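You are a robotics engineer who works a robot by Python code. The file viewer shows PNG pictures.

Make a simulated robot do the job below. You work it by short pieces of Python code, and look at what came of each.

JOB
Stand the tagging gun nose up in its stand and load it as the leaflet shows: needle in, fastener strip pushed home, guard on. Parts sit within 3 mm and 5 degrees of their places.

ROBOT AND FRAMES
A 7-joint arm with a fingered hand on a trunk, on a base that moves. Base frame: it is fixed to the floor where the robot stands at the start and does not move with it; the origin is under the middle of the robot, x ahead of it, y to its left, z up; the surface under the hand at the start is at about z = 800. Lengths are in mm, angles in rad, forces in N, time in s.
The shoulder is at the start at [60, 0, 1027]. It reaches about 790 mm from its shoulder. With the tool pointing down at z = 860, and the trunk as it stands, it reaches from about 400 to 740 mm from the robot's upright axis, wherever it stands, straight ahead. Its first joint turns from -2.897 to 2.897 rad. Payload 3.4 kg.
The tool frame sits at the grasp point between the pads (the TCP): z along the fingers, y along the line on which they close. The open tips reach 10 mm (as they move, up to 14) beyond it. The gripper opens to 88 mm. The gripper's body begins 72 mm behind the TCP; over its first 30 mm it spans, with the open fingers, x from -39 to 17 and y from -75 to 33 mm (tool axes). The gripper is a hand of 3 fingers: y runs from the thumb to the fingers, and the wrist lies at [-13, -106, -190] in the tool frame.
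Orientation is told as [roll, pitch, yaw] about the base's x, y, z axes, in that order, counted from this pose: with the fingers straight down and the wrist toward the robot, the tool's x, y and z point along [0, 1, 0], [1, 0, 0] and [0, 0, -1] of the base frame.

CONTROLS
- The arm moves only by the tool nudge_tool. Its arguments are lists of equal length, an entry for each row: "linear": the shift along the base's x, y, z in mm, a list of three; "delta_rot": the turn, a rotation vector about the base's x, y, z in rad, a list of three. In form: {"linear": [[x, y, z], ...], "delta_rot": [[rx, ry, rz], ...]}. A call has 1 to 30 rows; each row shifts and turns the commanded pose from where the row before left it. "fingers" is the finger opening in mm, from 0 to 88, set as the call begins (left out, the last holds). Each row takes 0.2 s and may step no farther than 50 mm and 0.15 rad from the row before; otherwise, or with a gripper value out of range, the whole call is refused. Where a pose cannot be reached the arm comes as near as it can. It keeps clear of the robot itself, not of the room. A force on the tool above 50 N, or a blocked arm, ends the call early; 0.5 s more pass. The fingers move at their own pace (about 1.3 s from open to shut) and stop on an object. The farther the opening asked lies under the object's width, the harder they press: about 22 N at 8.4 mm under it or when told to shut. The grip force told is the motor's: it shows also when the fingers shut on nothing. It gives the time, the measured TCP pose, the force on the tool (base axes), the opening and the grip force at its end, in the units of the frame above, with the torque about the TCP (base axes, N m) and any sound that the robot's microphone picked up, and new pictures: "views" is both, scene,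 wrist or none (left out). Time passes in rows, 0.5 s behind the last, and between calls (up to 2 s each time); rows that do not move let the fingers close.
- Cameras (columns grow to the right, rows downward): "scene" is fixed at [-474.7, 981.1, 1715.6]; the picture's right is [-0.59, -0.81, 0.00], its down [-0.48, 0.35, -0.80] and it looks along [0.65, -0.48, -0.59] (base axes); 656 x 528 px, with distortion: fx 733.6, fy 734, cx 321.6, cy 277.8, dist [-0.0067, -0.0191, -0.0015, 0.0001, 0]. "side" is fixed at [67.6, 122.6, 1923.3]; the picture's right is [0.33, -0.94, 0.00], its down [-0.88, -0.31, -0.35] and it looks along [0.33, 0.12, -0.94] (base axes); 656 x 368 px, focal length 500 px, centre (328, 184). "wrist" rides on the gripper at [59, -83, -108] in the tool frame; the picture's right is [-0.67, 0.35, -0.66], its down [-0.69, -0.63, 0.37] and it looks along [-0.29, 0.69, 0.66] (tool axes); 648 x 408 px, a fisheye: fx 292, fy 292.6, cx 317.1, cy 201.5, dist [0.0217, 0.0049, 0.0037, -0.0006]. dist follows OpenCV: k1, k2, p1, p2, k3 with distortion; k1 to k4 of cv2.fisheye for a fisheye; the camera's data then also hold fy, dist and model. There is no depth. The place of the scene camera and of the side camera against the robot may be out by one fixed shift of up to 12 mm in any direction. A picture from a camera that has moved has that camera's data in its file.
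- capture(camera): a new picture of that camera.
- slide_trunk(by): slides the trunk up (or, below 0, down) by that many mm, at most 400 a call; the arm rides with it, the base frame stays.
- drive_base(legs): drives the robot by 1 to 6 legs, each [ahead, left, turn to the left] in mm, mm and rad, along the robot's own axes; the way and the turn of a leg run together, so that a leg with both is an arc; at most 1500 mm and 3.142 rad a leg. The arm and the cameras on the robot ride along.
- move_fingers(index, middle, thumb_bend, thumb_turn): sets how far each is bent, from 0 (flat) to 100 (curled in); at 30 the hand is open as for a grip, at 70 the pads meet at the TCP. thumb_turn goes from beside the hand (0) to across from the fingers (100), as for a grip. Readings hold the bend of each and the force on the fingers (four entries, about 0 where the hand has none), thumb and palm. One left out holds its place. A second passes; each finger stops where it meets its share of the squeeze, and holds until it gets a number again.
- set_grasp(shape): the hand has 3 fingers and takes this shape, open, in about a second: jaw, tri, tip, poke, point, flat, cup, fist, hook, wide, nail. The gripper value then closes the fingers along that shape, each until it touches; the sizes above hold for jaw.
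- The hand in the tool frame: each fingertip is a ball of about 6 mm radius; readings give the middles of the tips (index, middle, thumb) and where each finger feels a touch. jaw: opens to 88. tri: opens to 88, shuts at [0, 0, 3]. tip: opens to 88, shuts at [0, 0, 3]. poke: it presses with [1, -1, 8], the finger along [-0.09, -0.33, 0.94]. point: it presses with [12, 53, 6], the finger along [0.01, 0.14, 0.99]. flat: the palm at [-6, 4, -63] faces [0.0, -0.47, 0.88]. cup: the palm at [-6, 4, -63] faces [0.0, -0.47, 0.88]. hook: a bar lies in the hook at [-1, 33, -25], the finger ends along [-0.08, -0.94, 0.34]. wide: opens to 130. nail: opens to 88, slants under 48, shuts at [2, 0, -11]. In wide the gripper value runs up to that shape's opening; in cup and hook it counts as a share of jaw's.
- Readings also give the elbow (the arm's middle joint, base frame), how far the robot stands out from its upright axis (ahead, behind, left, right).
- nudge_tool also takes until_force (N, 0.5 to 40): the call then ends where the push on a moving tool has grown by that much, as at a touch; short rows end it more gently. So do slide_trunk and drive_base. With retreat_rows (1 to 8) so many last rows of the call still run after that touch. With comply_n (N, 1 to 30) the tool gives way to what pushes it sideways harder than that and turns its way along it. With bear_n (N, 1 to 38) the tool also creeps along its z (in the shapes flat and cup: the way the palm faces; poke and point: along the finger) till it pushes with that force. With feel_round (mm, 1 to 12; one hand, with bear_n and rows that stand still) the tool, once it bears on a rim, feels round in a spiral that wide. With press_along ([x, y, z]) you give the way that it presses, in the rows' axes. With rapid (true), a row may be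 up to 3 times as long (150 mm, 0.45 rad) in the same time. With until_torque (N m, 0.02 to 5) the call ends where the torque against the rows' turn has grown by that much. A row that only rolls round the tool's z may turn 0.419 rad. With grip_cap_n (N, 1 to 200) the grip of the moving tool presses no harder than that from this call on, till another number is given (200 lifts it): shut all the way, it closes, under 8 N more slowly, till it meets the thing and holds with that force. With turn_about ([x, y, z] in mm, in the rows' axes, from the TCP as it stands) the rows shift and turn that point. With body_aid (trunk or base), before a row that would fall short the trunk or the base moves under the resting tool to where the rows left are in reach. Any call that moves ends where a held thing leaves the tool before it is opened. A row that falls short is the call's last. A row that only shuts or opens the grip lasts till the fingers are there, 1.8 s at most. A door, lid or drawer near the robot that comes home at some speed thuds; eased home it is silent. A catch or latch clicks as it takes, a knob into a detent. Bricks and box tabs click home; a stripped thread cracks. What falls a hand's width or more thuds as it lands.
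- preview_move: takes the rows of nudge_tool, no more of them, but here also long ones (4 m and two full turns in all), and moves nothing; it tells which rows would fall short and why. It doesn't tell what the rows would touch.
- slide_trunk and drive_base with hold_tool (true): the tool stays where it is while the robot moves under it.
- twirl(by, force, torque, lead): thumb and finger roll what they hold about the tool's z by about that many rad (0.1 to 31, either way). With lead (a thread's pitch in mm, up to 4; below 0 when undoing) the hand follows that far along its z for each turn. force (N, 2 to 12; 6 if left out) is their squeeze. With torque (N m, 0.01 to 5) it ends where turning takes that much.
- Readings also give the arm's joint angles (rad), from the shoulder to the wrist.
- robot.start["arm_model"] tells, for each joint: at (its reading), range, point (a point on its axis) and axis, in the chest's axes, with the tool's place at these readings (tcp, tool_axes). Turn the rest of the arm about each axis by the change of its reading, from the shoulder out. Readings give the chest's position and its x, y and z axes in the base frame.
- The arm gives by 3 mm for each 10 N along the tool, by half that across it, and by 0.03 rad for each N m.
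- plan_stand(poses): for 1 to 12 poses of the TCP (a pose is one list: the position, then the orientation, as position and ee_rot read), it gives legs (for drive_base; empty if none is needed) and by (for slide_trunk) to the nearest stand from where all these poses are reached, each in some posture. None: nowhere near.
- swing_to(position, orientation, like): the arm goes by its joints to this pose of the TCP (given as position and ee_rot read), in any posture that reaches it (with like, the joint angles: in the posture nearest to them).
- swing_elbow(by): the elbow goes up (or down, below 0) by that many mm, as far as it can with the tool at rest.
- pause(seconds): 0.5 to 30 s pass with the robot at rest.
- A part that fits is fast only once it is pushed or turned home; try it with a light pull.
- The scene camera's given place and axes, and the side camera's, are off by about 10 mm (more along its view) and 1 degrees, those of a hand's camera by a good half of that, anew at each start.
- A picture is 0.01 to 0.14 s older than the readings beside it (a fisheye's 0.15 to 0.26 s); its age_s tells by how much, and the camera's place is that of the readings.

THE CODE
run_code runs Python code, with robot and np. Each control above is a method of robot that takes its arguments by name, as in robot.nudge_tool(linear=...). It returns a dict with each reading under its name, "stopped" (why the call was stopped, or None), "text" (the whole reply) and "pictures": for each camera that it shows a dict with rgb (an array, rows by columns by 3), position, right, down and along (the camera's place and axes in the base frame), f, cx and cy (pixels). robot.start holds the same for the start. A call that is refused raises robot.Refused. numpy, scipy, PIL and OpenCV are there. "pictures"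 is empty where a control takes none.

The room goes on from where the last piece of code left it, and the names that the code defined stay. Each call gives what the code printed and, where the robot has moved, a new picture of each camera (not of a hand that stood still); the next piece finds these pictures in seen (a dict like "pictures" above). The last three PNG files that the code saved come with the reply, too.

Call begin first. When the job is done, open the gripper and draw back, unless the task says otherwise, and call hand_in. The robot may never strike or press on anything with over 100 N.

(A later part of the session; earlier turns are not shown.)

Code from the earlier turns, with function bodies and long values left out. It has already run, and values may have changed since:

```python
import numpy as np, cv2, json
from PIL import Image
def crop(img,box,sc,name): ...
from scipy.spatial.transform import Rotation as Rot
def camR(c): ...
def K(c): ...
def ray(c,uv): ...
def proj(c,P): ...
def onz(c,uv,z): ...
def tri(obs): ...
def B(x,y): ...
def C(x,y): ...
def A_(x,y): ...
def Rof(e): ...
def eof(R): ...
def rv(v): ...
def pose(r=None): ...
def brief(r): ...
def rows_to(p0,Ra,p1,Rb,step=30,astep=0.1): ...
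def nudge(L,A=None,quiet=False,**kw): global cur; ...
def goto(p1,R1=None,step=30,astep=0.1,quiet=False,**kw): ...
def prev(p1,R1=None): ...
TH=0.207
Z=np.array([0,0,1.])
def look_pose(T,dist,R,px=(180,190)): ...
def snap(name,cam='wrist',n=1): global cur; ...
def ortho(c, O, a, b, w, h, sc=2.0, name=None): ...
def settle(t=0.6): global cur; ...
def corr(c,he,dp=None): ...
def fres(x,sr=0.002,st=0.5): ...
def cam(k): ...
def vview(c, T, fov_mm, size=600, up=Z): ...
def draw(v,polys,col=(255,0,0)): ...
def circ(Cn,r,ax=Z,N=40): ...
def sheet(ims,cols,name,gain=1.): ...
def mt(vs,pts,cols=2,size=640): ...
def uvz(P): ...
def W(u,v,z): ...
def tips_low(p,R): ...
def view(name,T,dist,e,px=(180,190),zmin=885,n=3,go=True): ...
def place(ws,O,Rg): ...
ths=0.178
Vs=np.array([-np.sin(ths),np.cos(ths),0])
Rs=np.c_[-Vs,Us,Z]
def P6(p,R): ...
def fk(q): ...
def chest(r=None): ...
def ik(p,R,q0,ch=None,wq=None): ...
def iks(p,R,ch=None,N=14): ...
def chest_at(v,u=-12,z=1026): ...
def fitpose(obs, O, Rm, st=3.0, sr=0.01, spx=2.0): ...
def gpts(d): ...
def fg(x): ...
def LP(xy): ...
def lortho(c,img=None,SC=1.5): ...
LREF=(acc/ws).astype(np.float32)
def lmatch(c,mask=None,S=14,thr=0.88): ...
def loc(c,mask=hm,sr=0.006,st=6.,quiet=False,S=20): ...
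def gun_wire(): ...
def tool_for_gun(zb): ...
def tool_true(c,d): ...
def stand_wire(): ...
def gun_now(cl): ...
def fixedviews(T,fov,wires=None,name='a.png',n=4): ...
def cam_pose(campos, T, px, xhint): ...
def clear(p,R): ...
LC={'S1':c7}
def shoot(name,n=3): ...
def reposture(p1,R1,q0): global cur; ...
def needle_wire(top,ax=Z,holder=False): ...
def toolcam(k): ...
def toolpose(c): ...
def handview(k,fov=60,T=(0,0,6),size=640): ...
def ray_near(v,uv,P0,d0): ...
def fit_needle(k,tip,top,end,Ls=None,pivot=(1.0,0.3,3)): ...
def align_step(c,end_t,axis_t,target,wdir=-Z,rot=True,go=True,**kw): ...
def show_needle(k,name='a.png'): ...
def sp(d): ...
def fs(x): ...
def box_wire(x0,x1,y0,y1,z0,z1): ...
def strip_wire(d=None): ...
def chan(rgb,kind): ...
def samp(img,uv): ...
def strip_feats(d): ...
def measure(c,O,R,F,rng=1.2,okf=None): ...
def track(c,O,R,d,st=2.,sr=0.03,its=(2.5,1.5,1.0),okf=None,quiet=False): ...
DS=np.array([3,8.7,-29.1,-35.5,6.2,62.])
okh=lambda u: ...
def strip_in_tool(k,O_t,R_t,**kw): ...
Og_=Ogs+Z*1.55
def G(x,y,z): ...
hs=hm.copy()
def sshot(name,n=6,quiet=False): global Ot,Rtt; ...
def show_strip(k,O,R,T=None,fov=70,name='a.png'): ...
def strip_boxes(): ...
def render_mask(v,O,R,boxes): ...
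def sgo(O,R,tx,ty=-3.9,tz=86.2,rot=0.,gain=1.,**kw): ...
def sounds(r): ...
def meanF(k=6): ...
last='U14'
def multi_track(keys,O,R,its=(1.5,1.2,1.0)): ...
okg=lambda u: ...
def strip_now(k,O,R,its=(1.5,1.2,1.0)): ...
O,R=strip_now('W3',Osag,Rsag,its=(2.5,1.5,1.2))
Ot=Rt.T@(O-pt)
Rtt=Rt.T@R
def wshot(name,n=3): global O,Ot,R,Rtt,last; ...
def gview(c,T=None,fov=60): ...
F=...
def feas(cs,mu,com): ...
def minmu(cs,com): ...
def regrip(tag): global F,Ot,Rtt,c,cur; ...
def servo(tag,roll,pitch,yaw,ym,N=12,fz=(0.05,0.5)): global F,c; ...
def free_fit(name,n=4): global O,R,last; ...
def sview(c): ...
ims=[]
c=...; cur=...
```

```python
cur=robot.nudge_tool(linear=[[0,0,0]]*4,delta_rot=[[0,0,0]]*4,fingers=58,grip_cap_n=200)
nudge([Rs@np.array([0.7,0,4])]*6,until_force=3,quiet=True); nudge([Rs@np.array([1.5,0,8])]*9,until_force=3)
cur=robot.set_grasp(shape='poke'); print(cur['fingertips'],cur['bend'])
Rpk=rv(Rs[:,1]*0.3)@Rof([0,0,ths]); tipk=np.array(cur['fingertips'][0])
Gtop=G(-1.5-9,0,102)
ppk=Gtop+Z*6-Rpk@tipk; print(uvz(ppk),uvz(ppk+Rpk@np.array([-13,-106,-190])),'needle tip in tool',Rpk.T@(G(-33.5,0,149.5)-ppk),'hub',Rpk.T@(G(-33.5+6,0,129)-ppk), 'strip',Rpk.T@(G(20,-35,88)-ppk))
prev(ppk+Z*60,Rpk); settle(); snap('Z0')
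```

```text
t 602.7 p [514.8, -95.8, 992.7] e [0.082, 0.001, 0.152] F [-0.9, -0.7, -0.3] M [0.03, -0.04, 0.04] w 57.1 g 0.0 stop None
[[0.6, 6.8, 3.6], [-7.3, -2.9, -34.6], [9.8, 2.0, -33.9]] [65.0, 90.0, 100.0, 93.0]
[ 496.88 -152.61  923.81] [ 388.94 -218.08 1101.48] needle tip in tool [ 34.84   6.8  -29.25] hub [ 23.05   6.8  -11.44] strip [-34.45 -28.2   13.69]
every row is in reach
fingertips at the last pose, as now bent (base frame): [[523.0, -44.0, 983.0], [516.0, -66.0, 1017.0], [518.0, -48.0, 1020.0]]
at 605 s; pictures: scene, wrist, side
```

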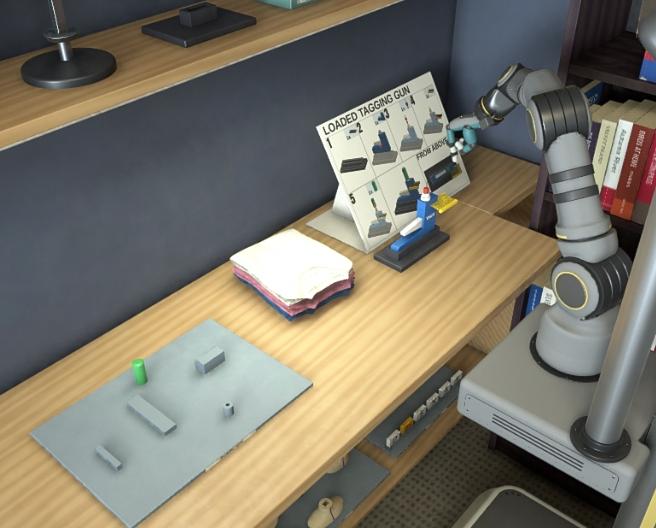

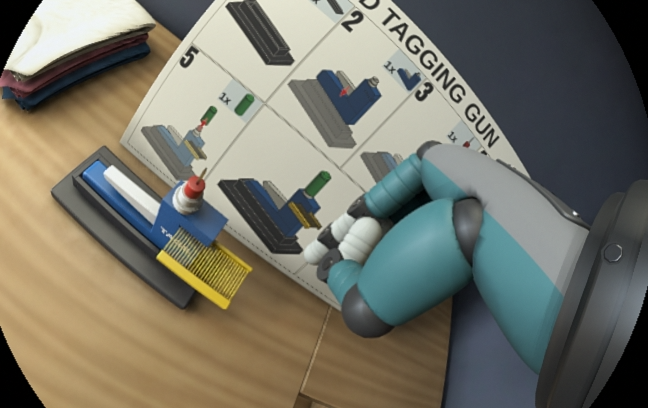

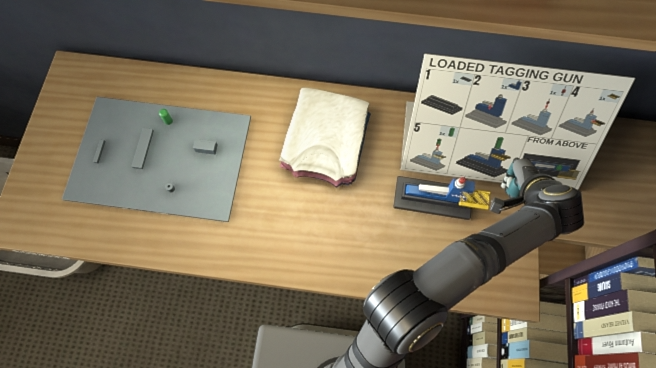

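```python
goto(ppk-Rpk[:,2]*70,Rpk,step=10,astep=0.05,quiet=True); goto(ppk+Z*8-Vs*2,Rpk,step=6,until_force=2); c=shoot('Z1'); pt,Rt=toolpose(c)
print('tip in gun',Rs.T@(pt+Rt@tipk-Og_))
d=Gtop-(pt+Rt@(tipk-[1.0,0.8,0])); d[2]=0; nudge([d],quiet=True)
r=nudge([[0,0,-1]]*14,until_force=3); c=shoot('Z2'); pt,Rt=toolpose(c); print('tip in gun',Rs.T@(pt+Rt@tipk-Og_),cur.get('touch'))
sheet([vview(LC['Z1'],G(-15,-5,105),100,640),vview(c,G(-15,-5,105),100,640)],2,'a.png',1.2)
```

```text
t 609.3 p [517.8, -49.3, 932.7] e [0.298, 0.002, 0.184] F [0.5, 0.5, -0.3] M [-0.03, -0.01, -0.01] w 0.1 g 0.0 stop None
loc n 48 med px 0.02 rot mrad [ 2.1  -1.4   2.98] shift [ 0.01  0.07 -0.22] sd [0.09 0.19 0.23]
tip in gun [ -7.15   0.34 115.92]
t 613.2 p [517.2, -46.7, 924.5] e [0.298, 0.002, 0.184] F [0.2, -0.1, 1.0] M [-0.01, 0.02, -0.01] w 0.1 g 0.1 stop stopped in row 11: the force on the tool changed by as much as was asked; the commanded pose now lies on the row's line, as far along as the tool got
loc n 47 med px 0.02 rot mrad [-0.46 -0.44  3.08] shift [-0.16 -0.63  0.08] sd [0.09 0.19 0.23]
tip in gun [-12.09   0.34 108.75] [[-3.6, 2.3, 8.8], None, None]
at 614 s; pictures: scene, wrist, side, a.png
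```

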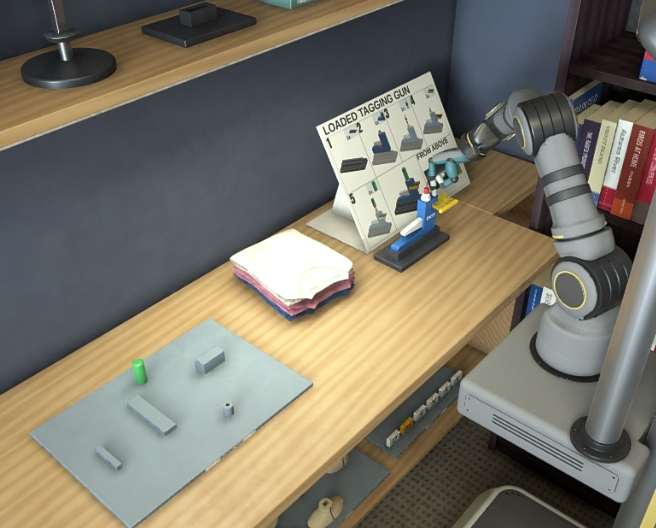

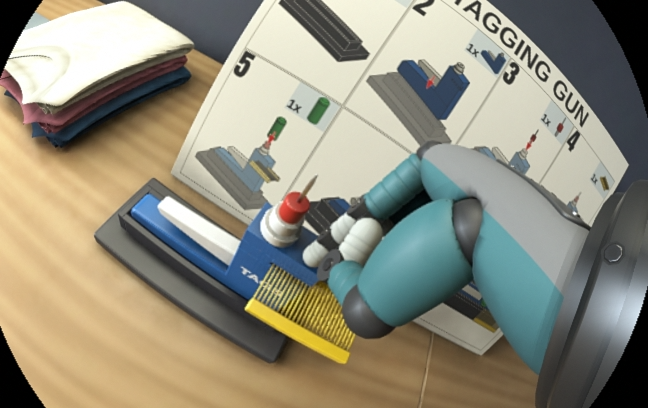

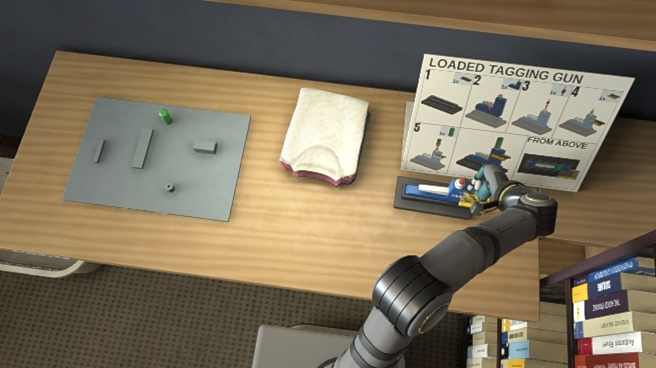

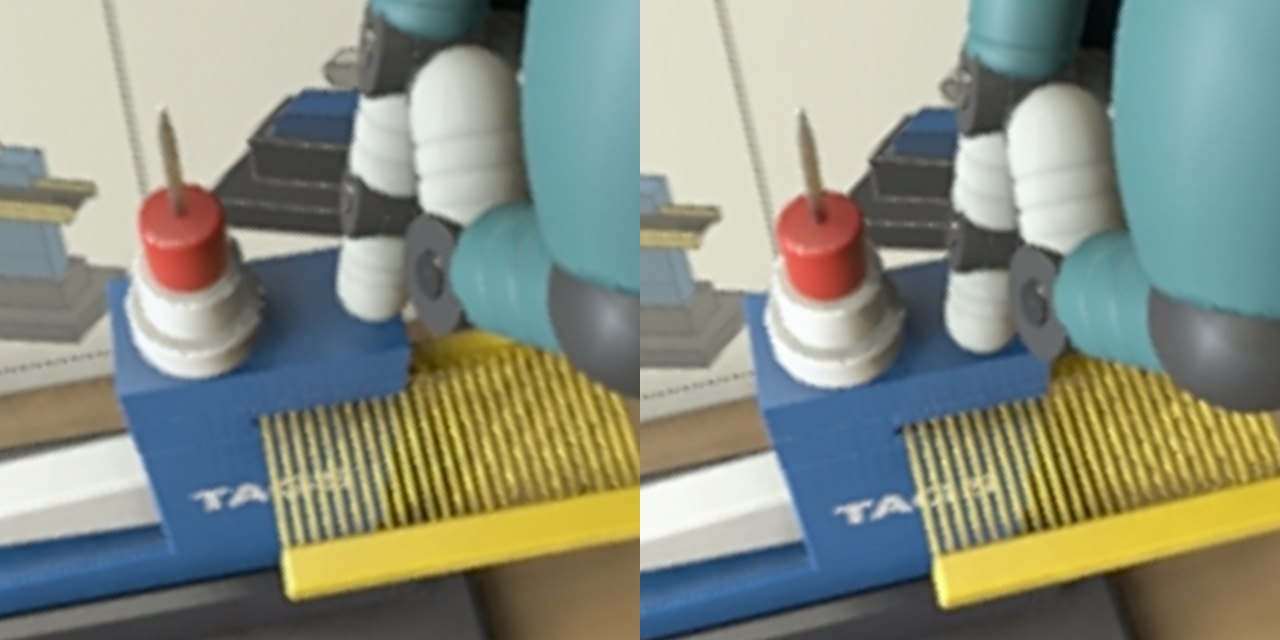

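```python
tot=np.zeros(3); ims=[]
for i in range(12):
    r=nudge([[0,0,0]]*4,quiet=True); F=Rs.T@np.array(r['mean force']); print('F',F,sounds(r),r['fingertips'][0])
    if F[2]>20 or np.hypot(F[0],F[1])>5: break
    d=np.array([0.15*F[0],0.15*F[1],-1.2]); d[:2]=np.clip(d[:2],-.5,.5); tot+=d
    r=nudge([Rs@d/3]*3,quiet=True); print(sounds(r)) if sounds(r) else None
c=shoot('Z3'); ims.append(gview(c,G(-15,-5,100),90))
nudge([-Rs@tot/8]*8,quiet=True); r=nudge([[0,0,2]]*4); print(sounds(r)); c=shoot('Z4'); ims.append(gview(c,G(-15,-5,100),90))
sheet(ims,2,'a.png',1.2)
```

```text
F [-0.04  0.35  0.92] [] [1.4, 0.6, 3.2]
F [0.02 0.31 1.86] [] [2.5, -1.9, 2.0]
F [-0.55 -0.36  5.56] [] [1.7, 3.2, 3.3]
F [-0.58 -1.23  7.27] [] [1.3, 3.3, 3.4]
F [-0.41 -1.24  9.28] [] [2.5, 2.4, 3.1]
F [-0.77 -2.36 13.1 ] [] [0.7, 1.9, 2.9]
F [-0.53 -2.39 15.4 ] [] [0.7, 1.9, 2.9]
F [-0.87 -2.34 19.39] [] [0.7, 1.9, 2.9]
F [-0.71 -1.73 21.16] [] [0.7, 1.9, 2.9]
loc n 47 med px 0.02 rot mrad [ 2.12 -1.77  0.53] shift [-0.97 -0.88 -0.78] sd [0.09 0.2  0.24]
t 635.8 p [516.6, -47.5, 931.1] e [0.298, 0.005, 0.186] F [0.8, 0.3, -0.4] M [-0.03, -0.03, -0.03] w 0.1 g 0.0 stop None
[]
loc n 47 med px 0.02 rot mrad [ 0.46 -0.96  1.57] shift [ 0.19 -0.45 -0.31] sd [0.09 0.19 0.23]
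at 636 s; pictures: scene, wrist, side, a.png
```

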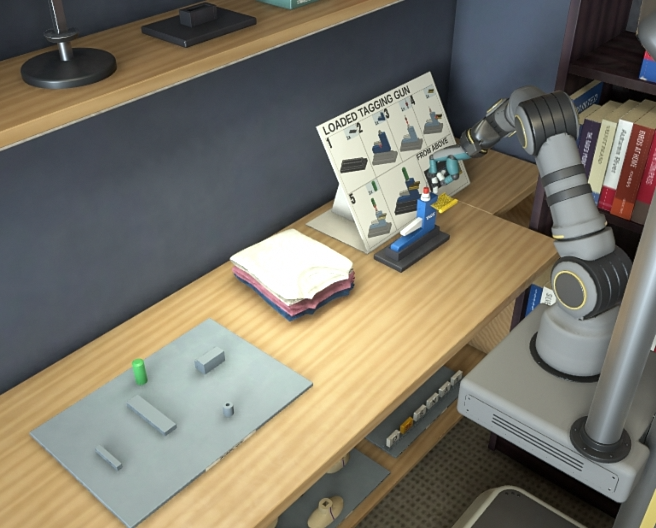

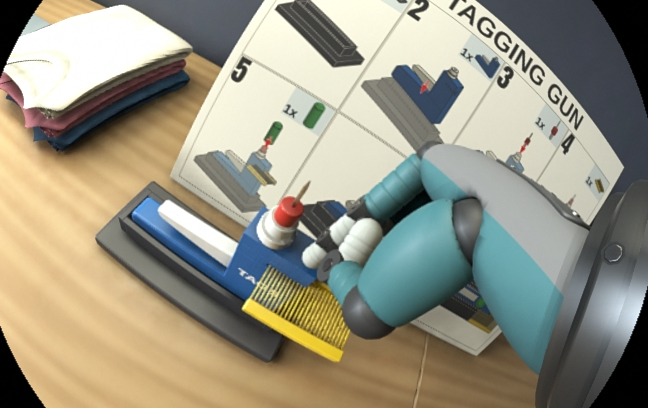

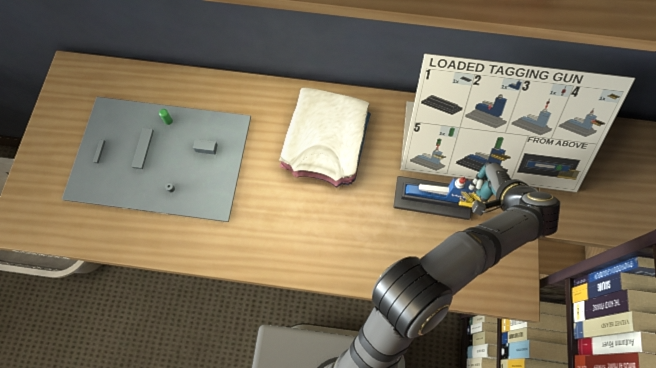

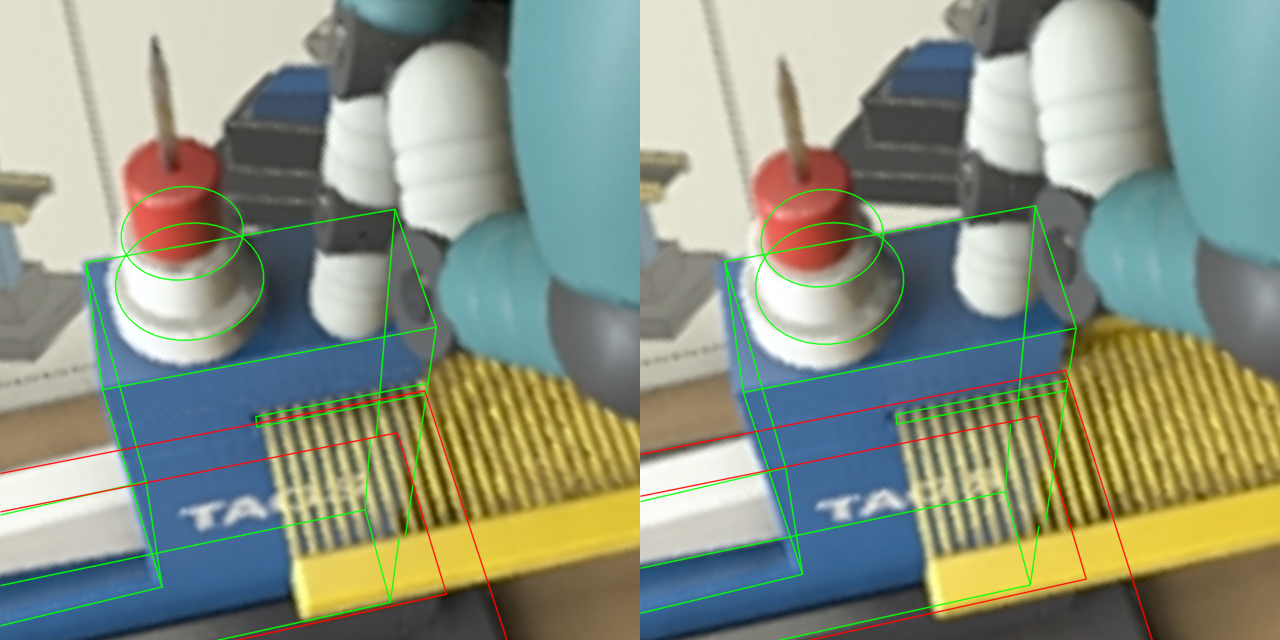

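```python
p,Rr=pose(); goto(p-Rr[:,2]*70,step=10,until_force=3,quiet=True)
cur=robot.set_grasp(shape='tri'); nudge([[0,0,0]]*4,fingers=60,quiet=True)
goto(G(25,-30,180),Rof([0,0,ths]),step=10,astep=0.06,quiet=True); shoot('A1',n=5)
goto(G(-15,-60,170),Rof([0,-0.2,TH-0.7]),step=10,astep=0.06,quiet=True); shoot('A2',n=5); print(cur['joint angles'])
okh0=okh
Om,Rm_=multi_track(['A1','A2'],O,R,its=(2,1.5,1.0))
AV=[vview(LC[k],G(-15,-8,105),90,640) for k in ['A1','A2']]; sheet(AV,2,'a.png',1.2)
```

```text
loc n 56 med px 0.03 rot mrad [-1.47 -0.39  1.18] shift [ 0.78 -0.64 -0.09] sd [0.15 0.32 0.24]
loc n 82 med px 0.03 rot mrad [-1.56  0.93 -0.96] shift [ 1.03  0.46 -0.53] sd [0.12 0.15 0.17]
[-0.279, -0.051, -0.712, 2.178, -0.932, 0.288, 1.065]
['A1', 'A2'] [123, 117] med 0.10752601029032588 lead [-26.23  -3.45  86.7 ] rot deg [10.27 -0.02  0.03] centre off [-0.22  0.54 -2.72]
at 648 s; pictures: scene, wrist, side, a.png
```

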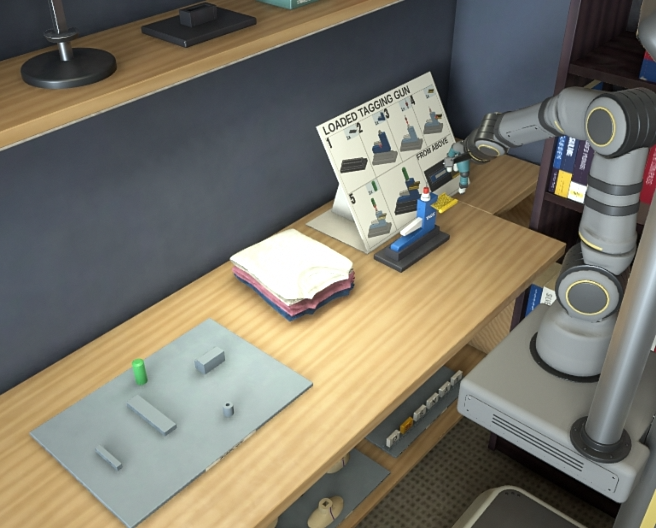

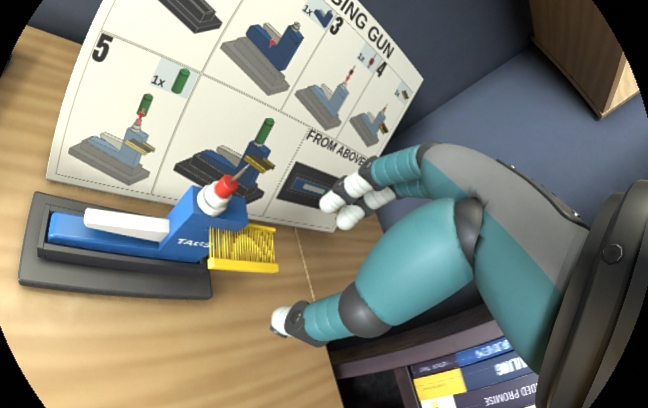

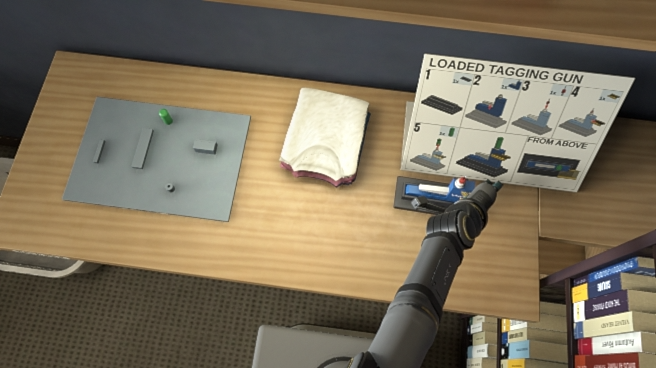

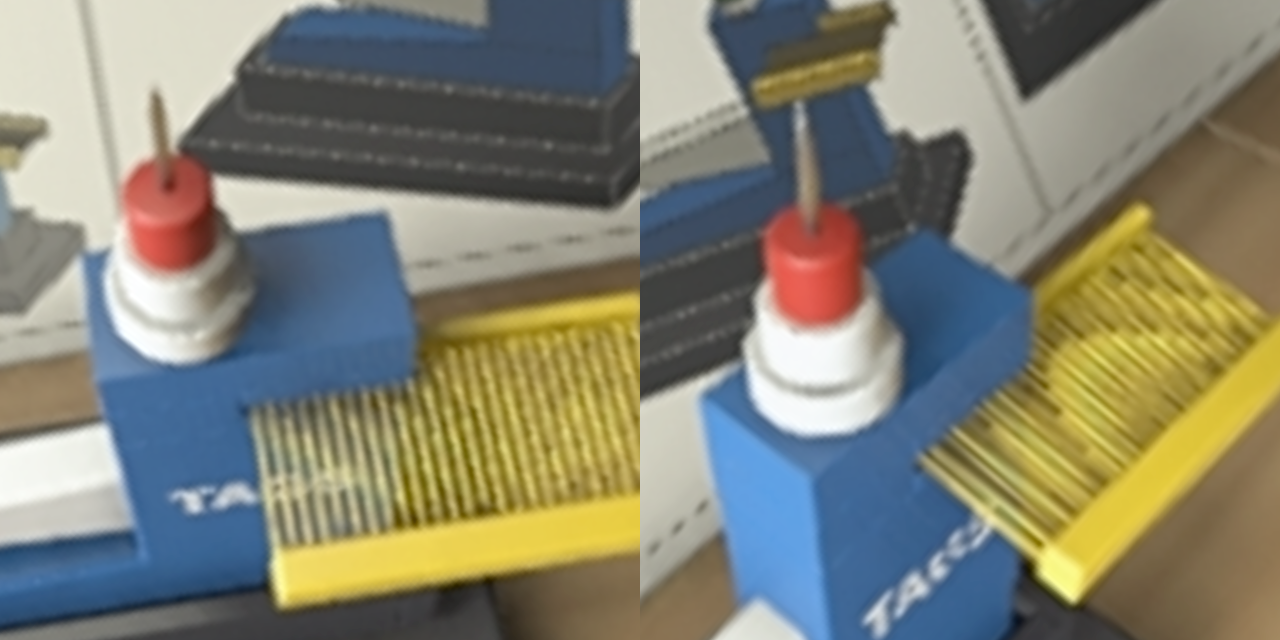

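```python
goto(G(55,-20,170),Rof([0,0,ths]),step=10,astep=0.06,quiet=True); print(cur['joint angles'])
cur=robot.set_grasp(shape='poke'); nudge([[0,0,0]]*3,quiet=True); tipk=np.array(cur['fingertips'][0]); print(tipk)
Rq=Rof([0,0,ths]); tipc=np.array([0.7,2.5,3.])-[1.0,0.8,0]
tgt_=lambda X: G(X,-3.6,86.7)-Rq@tipc
goto(tgt_(50)+Z*20,Rq,step=10,until_force=2,quiet=True); goto(tgt_(50),Rq,step=5,until_force=2,quiet=True)
okg=lambda u: u[0]<297 and u[1]>20
O,R=G(-26.2,-3.8,87.4),rv(Rs@np.radians([8.2,0.6,0]))@Rs
def pshot(name):
    global O,R,c
    settle(); snap(name,n=4); c,_=loc(cam(name),quiet=True); LC[name]=c; pt,Rt=toolpose(c); O,R=strip_now(name,O,R); t=Rs.T@(pt+Rt@tipc-Og_); print('   tip',t,cur['finger forces'][0],cur.get('touch')); return t
t=pshot('B0'); nudge([Rs@(np.array([45,-3.6,86.7])-t)/3]*3,quiet=True); t=pshot('B1')
sheet([draw(vview(c,G(10,-15,88),100,640),place(strip_wire(),O,R)),vview(c,G(-20,-11,86),40,640)],2,'a.png',1.2)
```

```text
[0.272, 0.48, -0.618, 1.511, 0.925, 0.909, -1.203]
[ 1.5 -0.2  2. ]
B0 139 lead [-26.46  -3.66  86.68] rot deg [7.32 0.17 0.01]
   tip [48.07 -3.76 86.2 ] 0.0 None
B1 139 lead [-26.46  -3.65  86.65] rot deg [ 7.34  0.11 -0.03]
   tip [46.48 -4.01 85.85] 0.0 None
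at 660 s; pictures: scene, wrist, side, a.png
```

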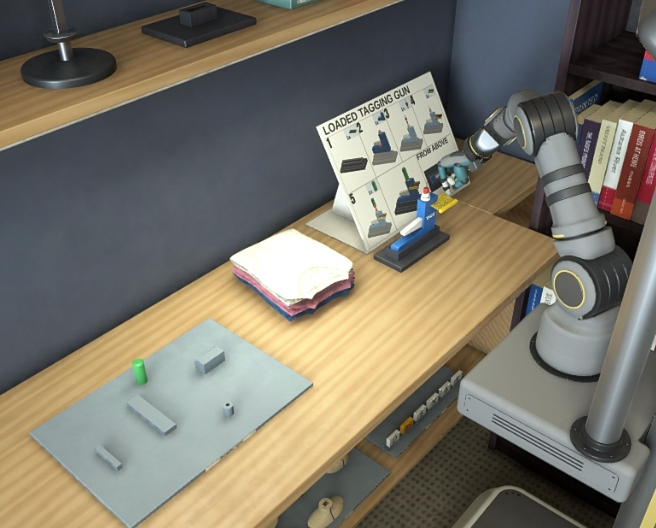

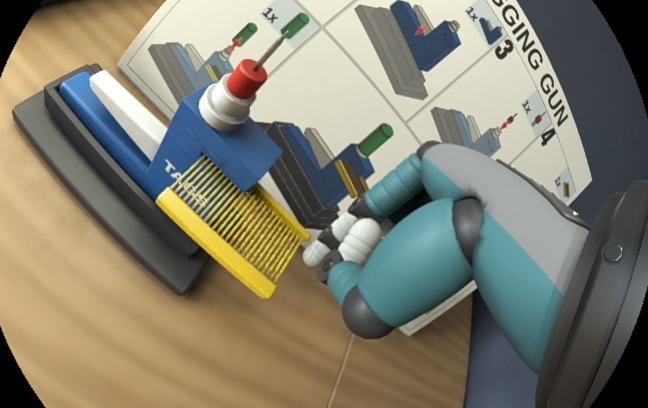

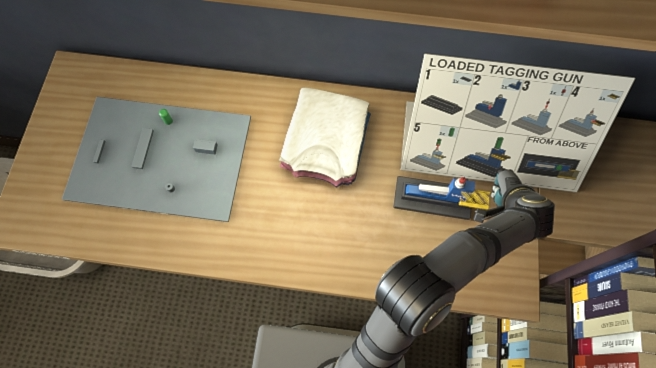

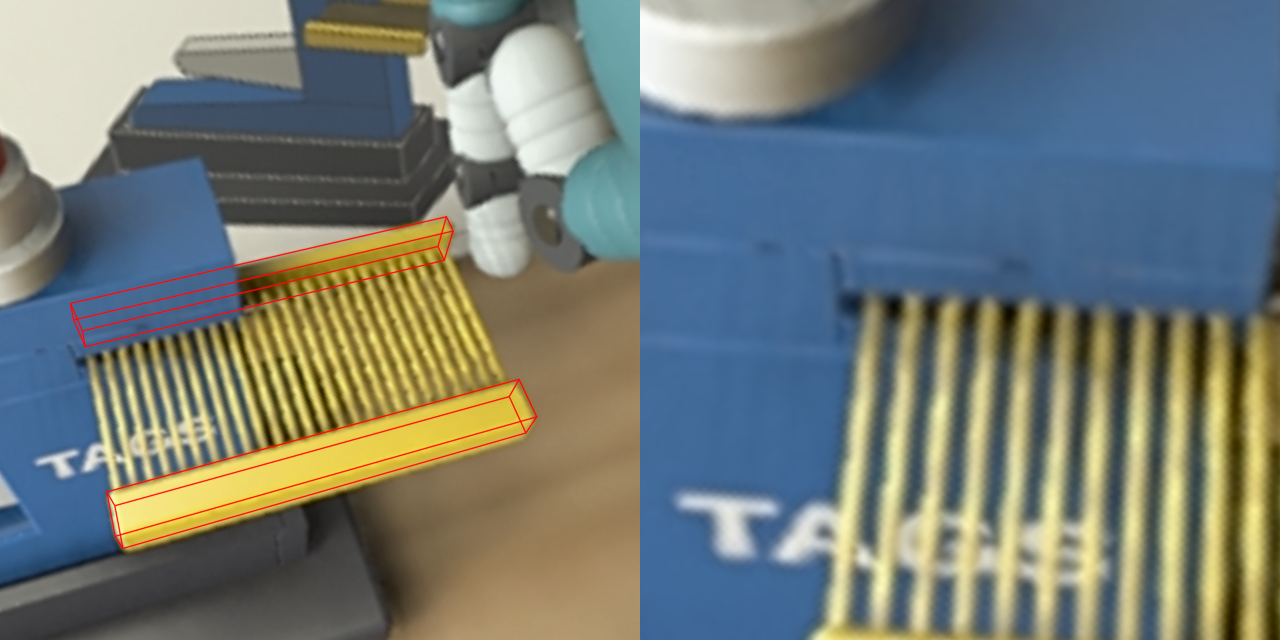

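```python
nudge([Rs@np.array([-1,0.4,0.3])]*2,quiet=True); t=pshot('B2'); ims=[]
for i in range(8):
    nudge([Rs@np.array([-0.8,0.3*(-3.3-t[1]),0.3*(86.4-t[2])])/2]*2,until_force=2,quiet=True); t=pshot('B3_%d'%i)
    if (Rs.T@(O-Og_))[0]<-27.4: break
ims=[draw(vview(c,G(10,-15,88),100,640),place(strip_wire(),O,R)),vview(c,G(-20,-11,86),40,640)]
nudge([Rs@np.array([0.7,0,0])]*8,quiet=True); t=pshot('B4')
sheet(ims+[draw(vview(c,G(10,-15,88),100,640),place(strip_wire(),O,R)),vview(c,G(-20,-11,86),40,640)],2,'a.png',1.2)
```

```text
B2 138 lead [-26.42  -3.68  86.78] rot deg [7.51 0.38 0.09]
   tip [44.42 -2.37 85.81] 0.0 None
B3_0 71 lead [-27.13  -3.91  87.65] rot deg [ 9.75 -0.24  0.18]
   tip [42.78 -3.4  86.09] 1.1 [[6.5, -0.3, -2.8], None, None]
B3_1 135 lead [-26.98  -3.8   86.7 ] rot deg [6.75 0.27 0.1 ]
   tip [42.32 -2.9  85.95] 1.1 [[7.3, 2.2, -1.9], None, None]
B3_2 87 lead [-28.03  -6.78  88.35] rot deg [-0.66  1.43 -0.45]
   tip [40.55 -3.26 86.52] 2.0 [[5.8, 2.5, -1.4], None, None]
B4 105 lead [-26.81  -4.27  84.33] rot deg [ 1.98 -0.52 -0.43]
   tip [45.35 -3.29 86.95] 0.0 None
at 669 s; pictures: scene, wrist, side, a.png
```

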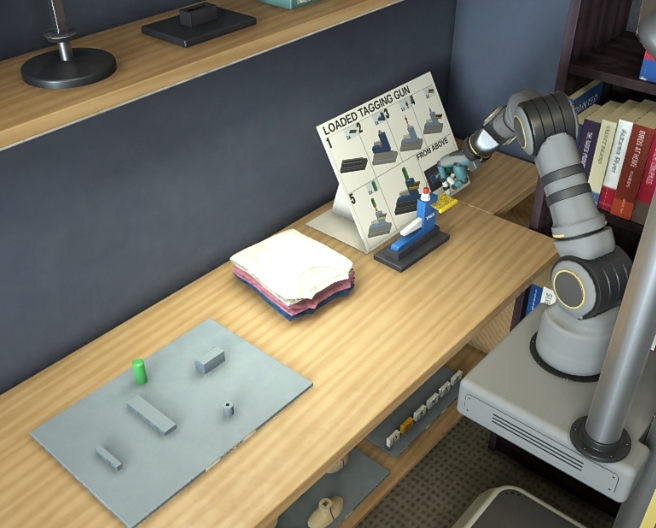

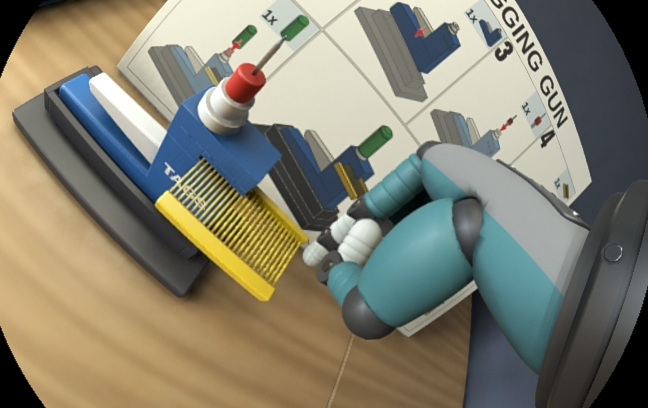

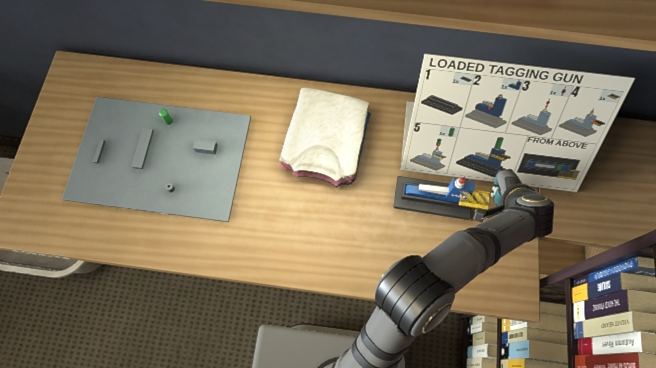

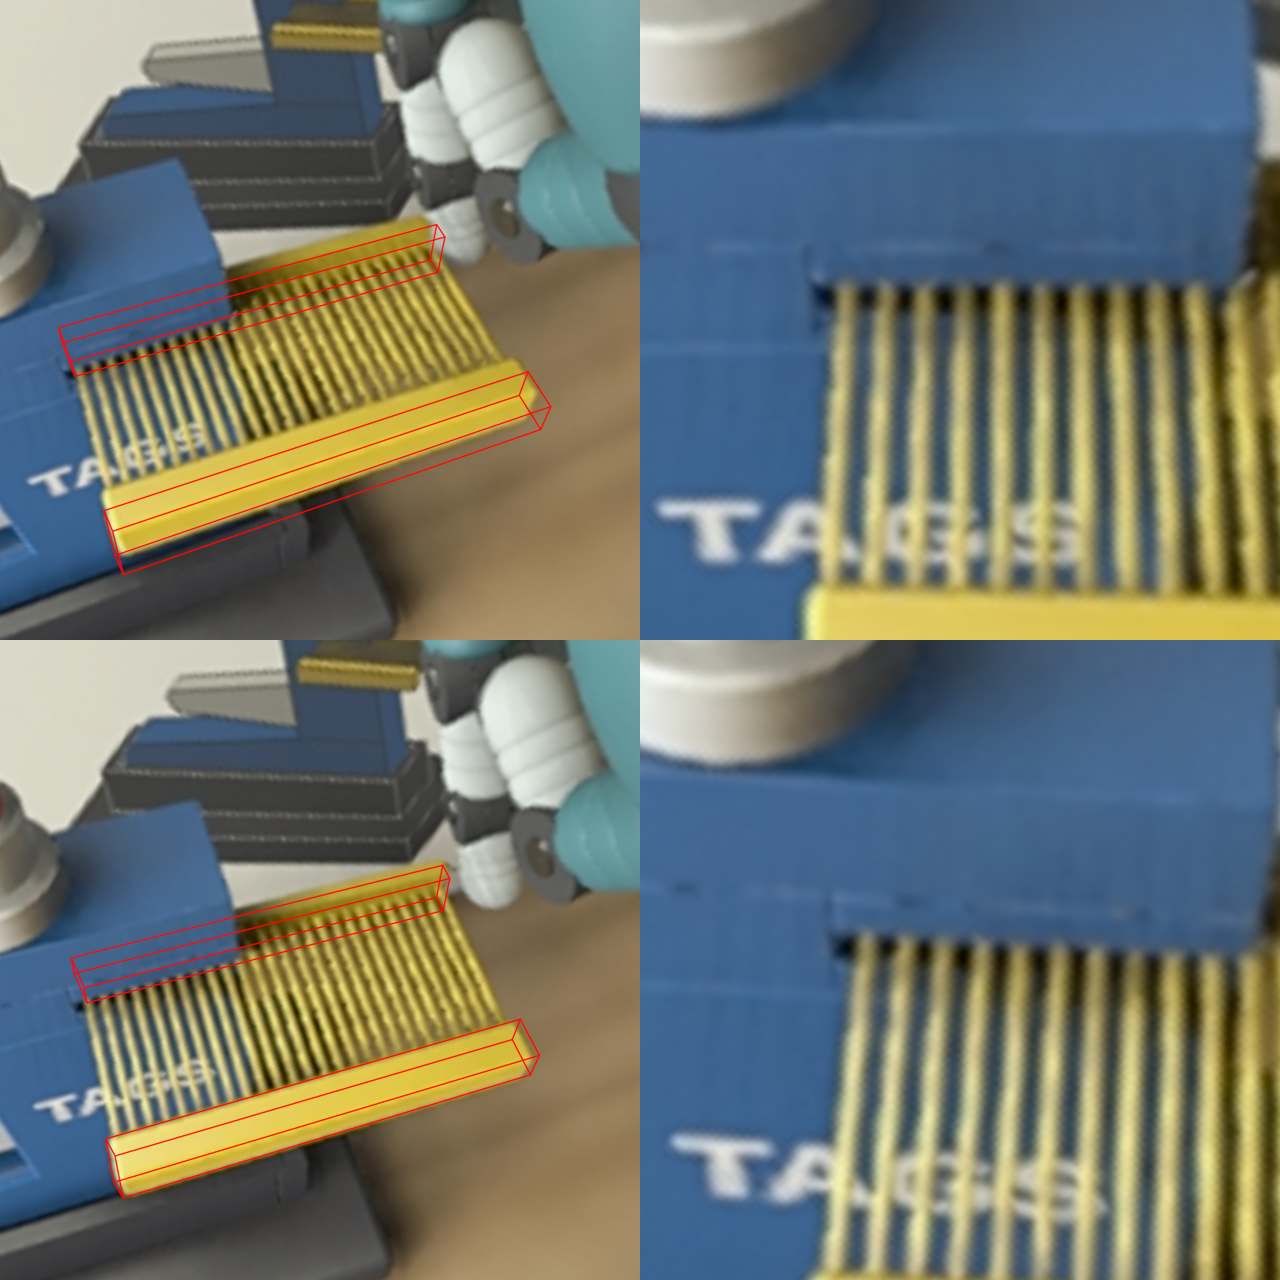

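```python
O,R=G(-26.8,-3.7,86.7),rv(Rs@np.radians([7.4,0.2,0]))@Rs; O,R=strip_now('B4',O,R)
def lsub(c,x0,y0,w,h,sc_):
    xs,ys=np.meshgrid(x0+np.arange(int(w*sc_))/sc_,y0+np.arange(int(h*sc_))/sc_)
    uv=proj(c,LP(np.c_[xs.ravel(),ys.ravel()])).astype(np.float32).reshape(xs.shape+(2,)); return cv2.remap(c['rgb'],uv[...,0],uv[...,1],cv2.INTER_CUBIC)
a=lsub(cam('L2'),262,205,152,70,8); b=lsub(LC['V3'],262,205,152,70,8)
c=LC['B4']
o1=ortho(c,G(-52,0,86.6),Rs[:,0],-Rs[:,1],101.35,46.7,12)[:560,:1216]
Image.fromarray(np.vstack([a,b])).save('a.png')
# gun edges on the TAGS face plane
o2=ortho(c,G(-52,-11,106),Rs[:,0],-Z,60,30,20); Image.fromarray(o2).save('b.png')
```

```text
B4 138 lead [-26.92  -3.75  86.64] rot deg [ 7.38  0.22 -0.08]
at 669 s; pictures: a.png, b.png
```

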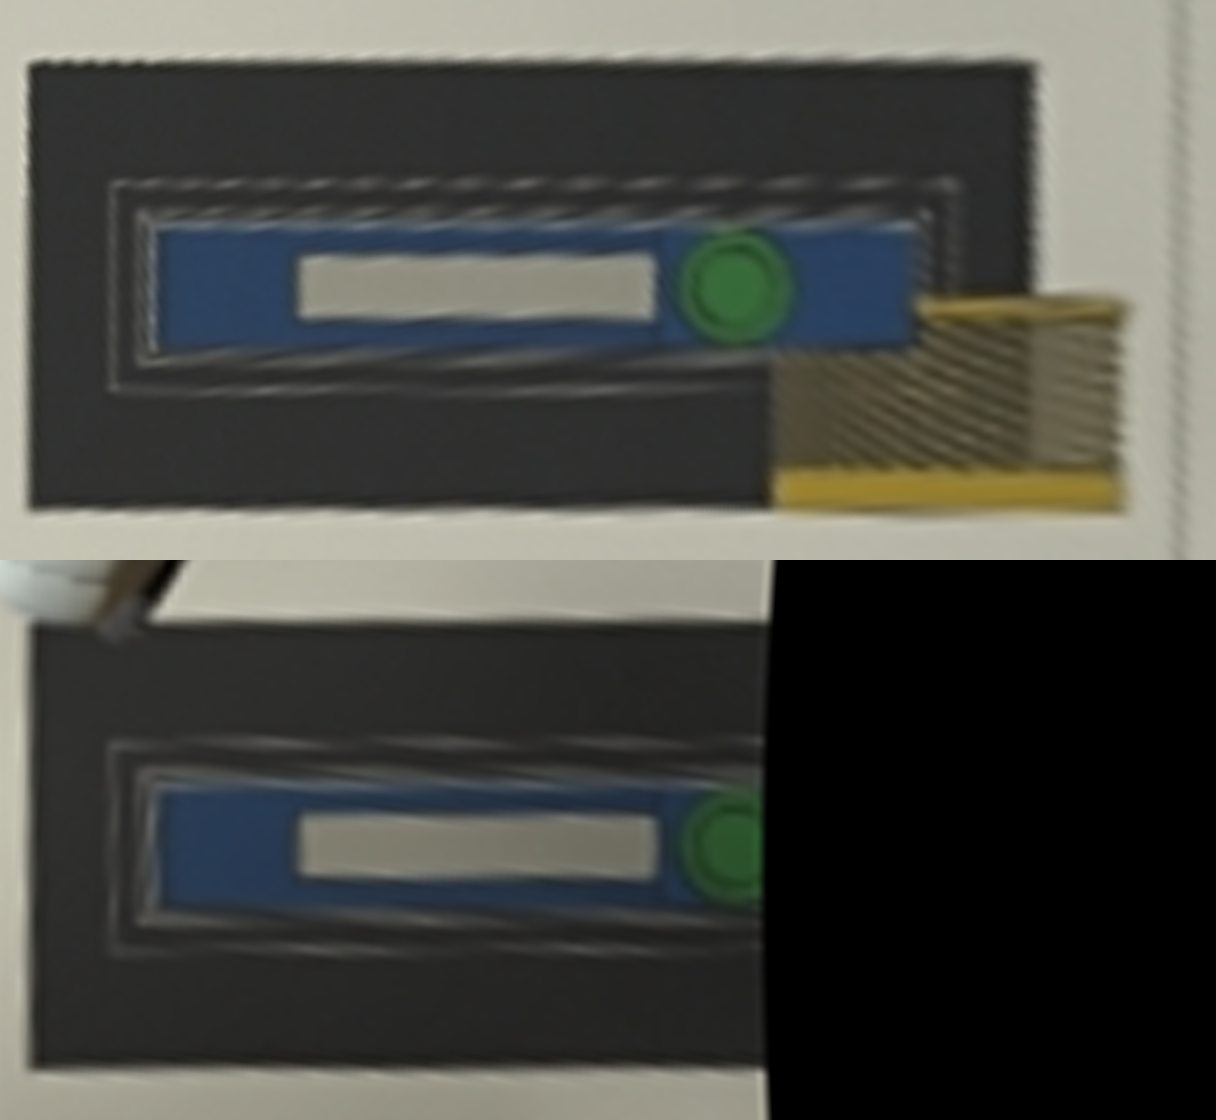

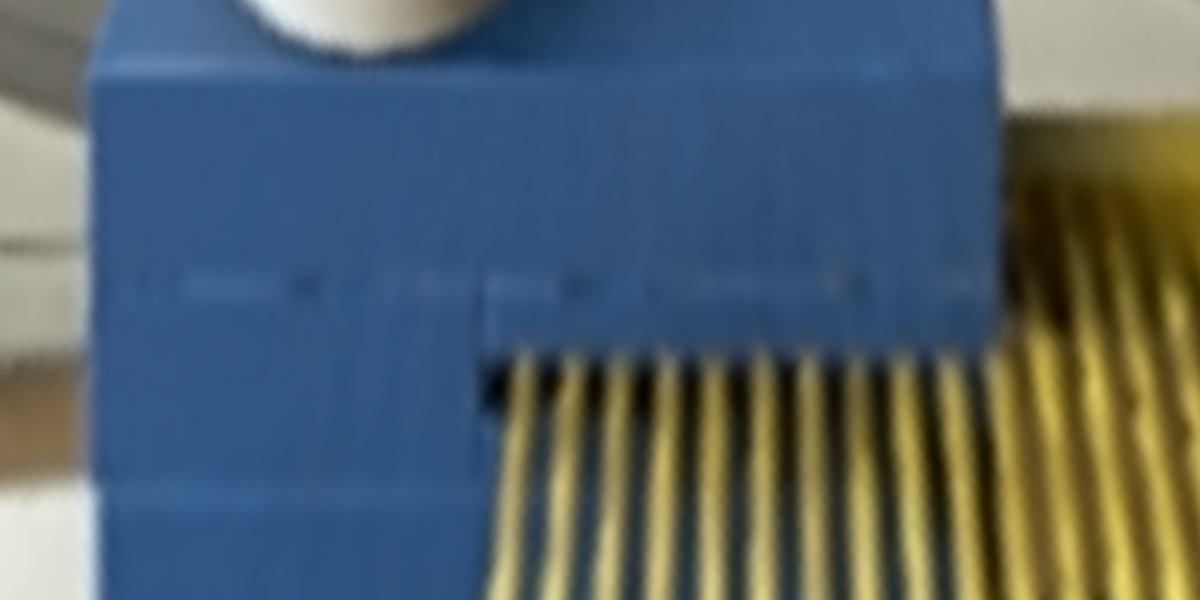

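```python
p,R=pose()
print(p,eof(R))
r=goto(p+Rs[:,0]*15,R,step=8)
p,R=pose()
r=goto(np.array([p[0],p[1],1030.]),R,step=25)
print(r['text'])
import inspect
```

```text
[ 529.7 -100.7  902.5] [-0.01  0.    0.18]
t 670.1 p [531.6, -116.3, 901.2] e [-0.006, 0.0, 0.182] F [0.5, 0.1, 0.1] M [-0.03, -0.02, 0.01] w 0.3 g 0.1 stop None
t 671.7 p [531.9, -115.4, 1032.3] e [-0.009, 0.0, 0.185] F [0.9, 0.0, 1.2] M [-0.02, 0.01, -0.01] w 0.3 g 0.0 stop None
time: 671.7
position: [531.9, -115.4, 1032.3]
ee_rot: [-0.009, 0.0, 0.185]
ft_force: [0.9, 0.0, 1.2]
moment: [-0.02, 0.01, -0.01]
gripper_width: 0.3
grip_force: 0.0
shape: poke
bend: [71.0, 93.0, 100.0, 100.0]
finger forces: [0.1, 0.0, 0.0, 0.1, 0.0, 0.0]
fingertips: [[2.3, 0.2, 3.2], [-7.5, -3.0, -39.0], [5.3, -2.6, -34.1]]
joint angles: [0.279, 0.499, -0.639, 1.325, 0.855, 1.03, -1.075]
elbow: [184.4, 46.3, 1239.8]
joints allow a turn about the tool's z of: [2.094, -0.873]
trunk travel left (down, up): [-498.0, 92.0]
robot x, y, heading: [-25.5, 61.2, 0.218]
stands out: [539.0, 257.0, 278.0, 349.0]
chest position: [-23.4, 61.0, 1023.8]
chest axes: [[0.9766, 0.2153, 0.0002], [-0.2153, 0.9766, -0.0001], [-0.0002, 0.0, 1.0]]
at 672 s; pictures: scene, wrist, side
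```

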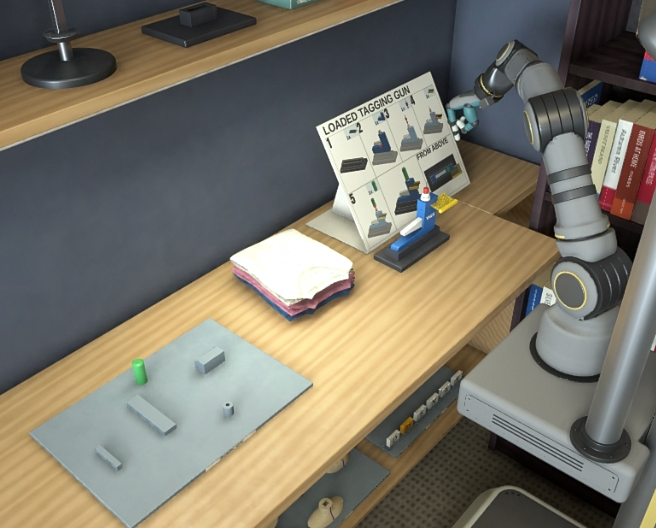

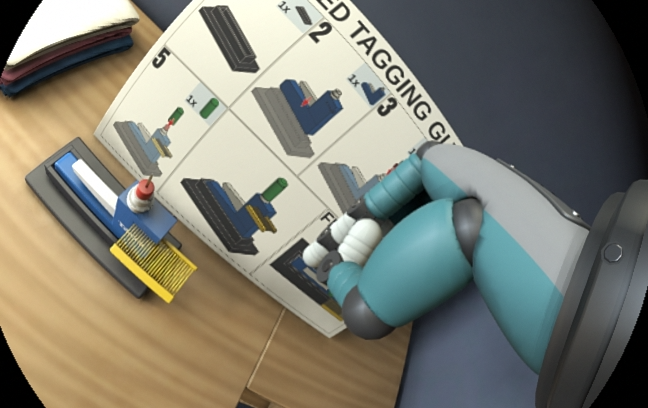

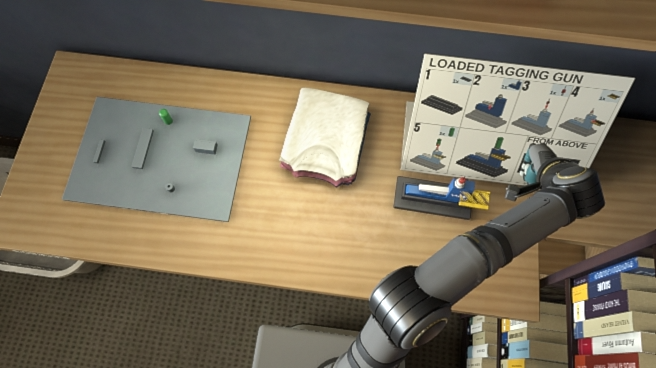

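```python
print(LREF.shape,list(LC.keys()))
Image.fromarray(cv2.resize(LREF,None,fx=2.5,fy=2.5,interpolation=cv2.INTER_CUBIC).astype(np.uint8)).save('a.png')
```

```text
(468, 639) ['S1', 'S2', 'S3', 'S4', 'S5', 'P1', 'P2', 'P3', 'P4', 'P5', 'P6', 'P7', 'P8', 'U1', 'U2', 'U3', 'U4_0', 'U4_1', 'U4_2', 'U4_3', 'U4_4', 'U4_5', 'U5_0', 'U5_1', 'U5_2', 'U6_0', 'U6_1', 'U6_2', 'U6_3', 'U7_0', 'U7_1', 'U7_2', 'U8', 'U9_0', 'U9_1', 'U9_2', 'U10_0', 'U10_1', 'U10_2', 'U11_0', 'U11_1', 'U12', 'U13', 'U14', 'V1', 'V2', 'V3', 'V4', 'W1', 'W2', 'W3', 'W4_0', 'W4_1', 'W5', 'W6', 'W7_0', 'W7_1', 'W7_2', 'W7_3', 'W7_4', 'W7_5', 'W8_0', 'W8_1', 'W8_2', 'W9', 'W10_0', 'W10_1', 'W10_2', 'W10_3', 'W10_4', 'W10_5', 'W10_6', 'W10_7', 'W10_8', 'W10_9', 'W10_10', 'W10_11', 'W10_12', 'W10_13', 'W10_14', 'W10_15', 'W11_0', 'W11_1', 'W11_2', 'W11_3', 'W11_4', 'W11_5', 'W11_6', 'W11_7', 'W11_8', 'W11_9', 'X0', 'X1_0', 'X1_1', 'X1_2', 'X1_3', 'X2', 'X3', 'X4', 'Y0', 'Y1', 'Y2', 'Y3', 'Y4', 'Y5', 'Z1', 'Z2', 'Z3', 'Z4', 'A1', 'A2', 'B0', 'B1', 'B2', 'B3_0', 'B3_1', 'B3_2', 'B4']
at 672 s; pictures: a.png
```

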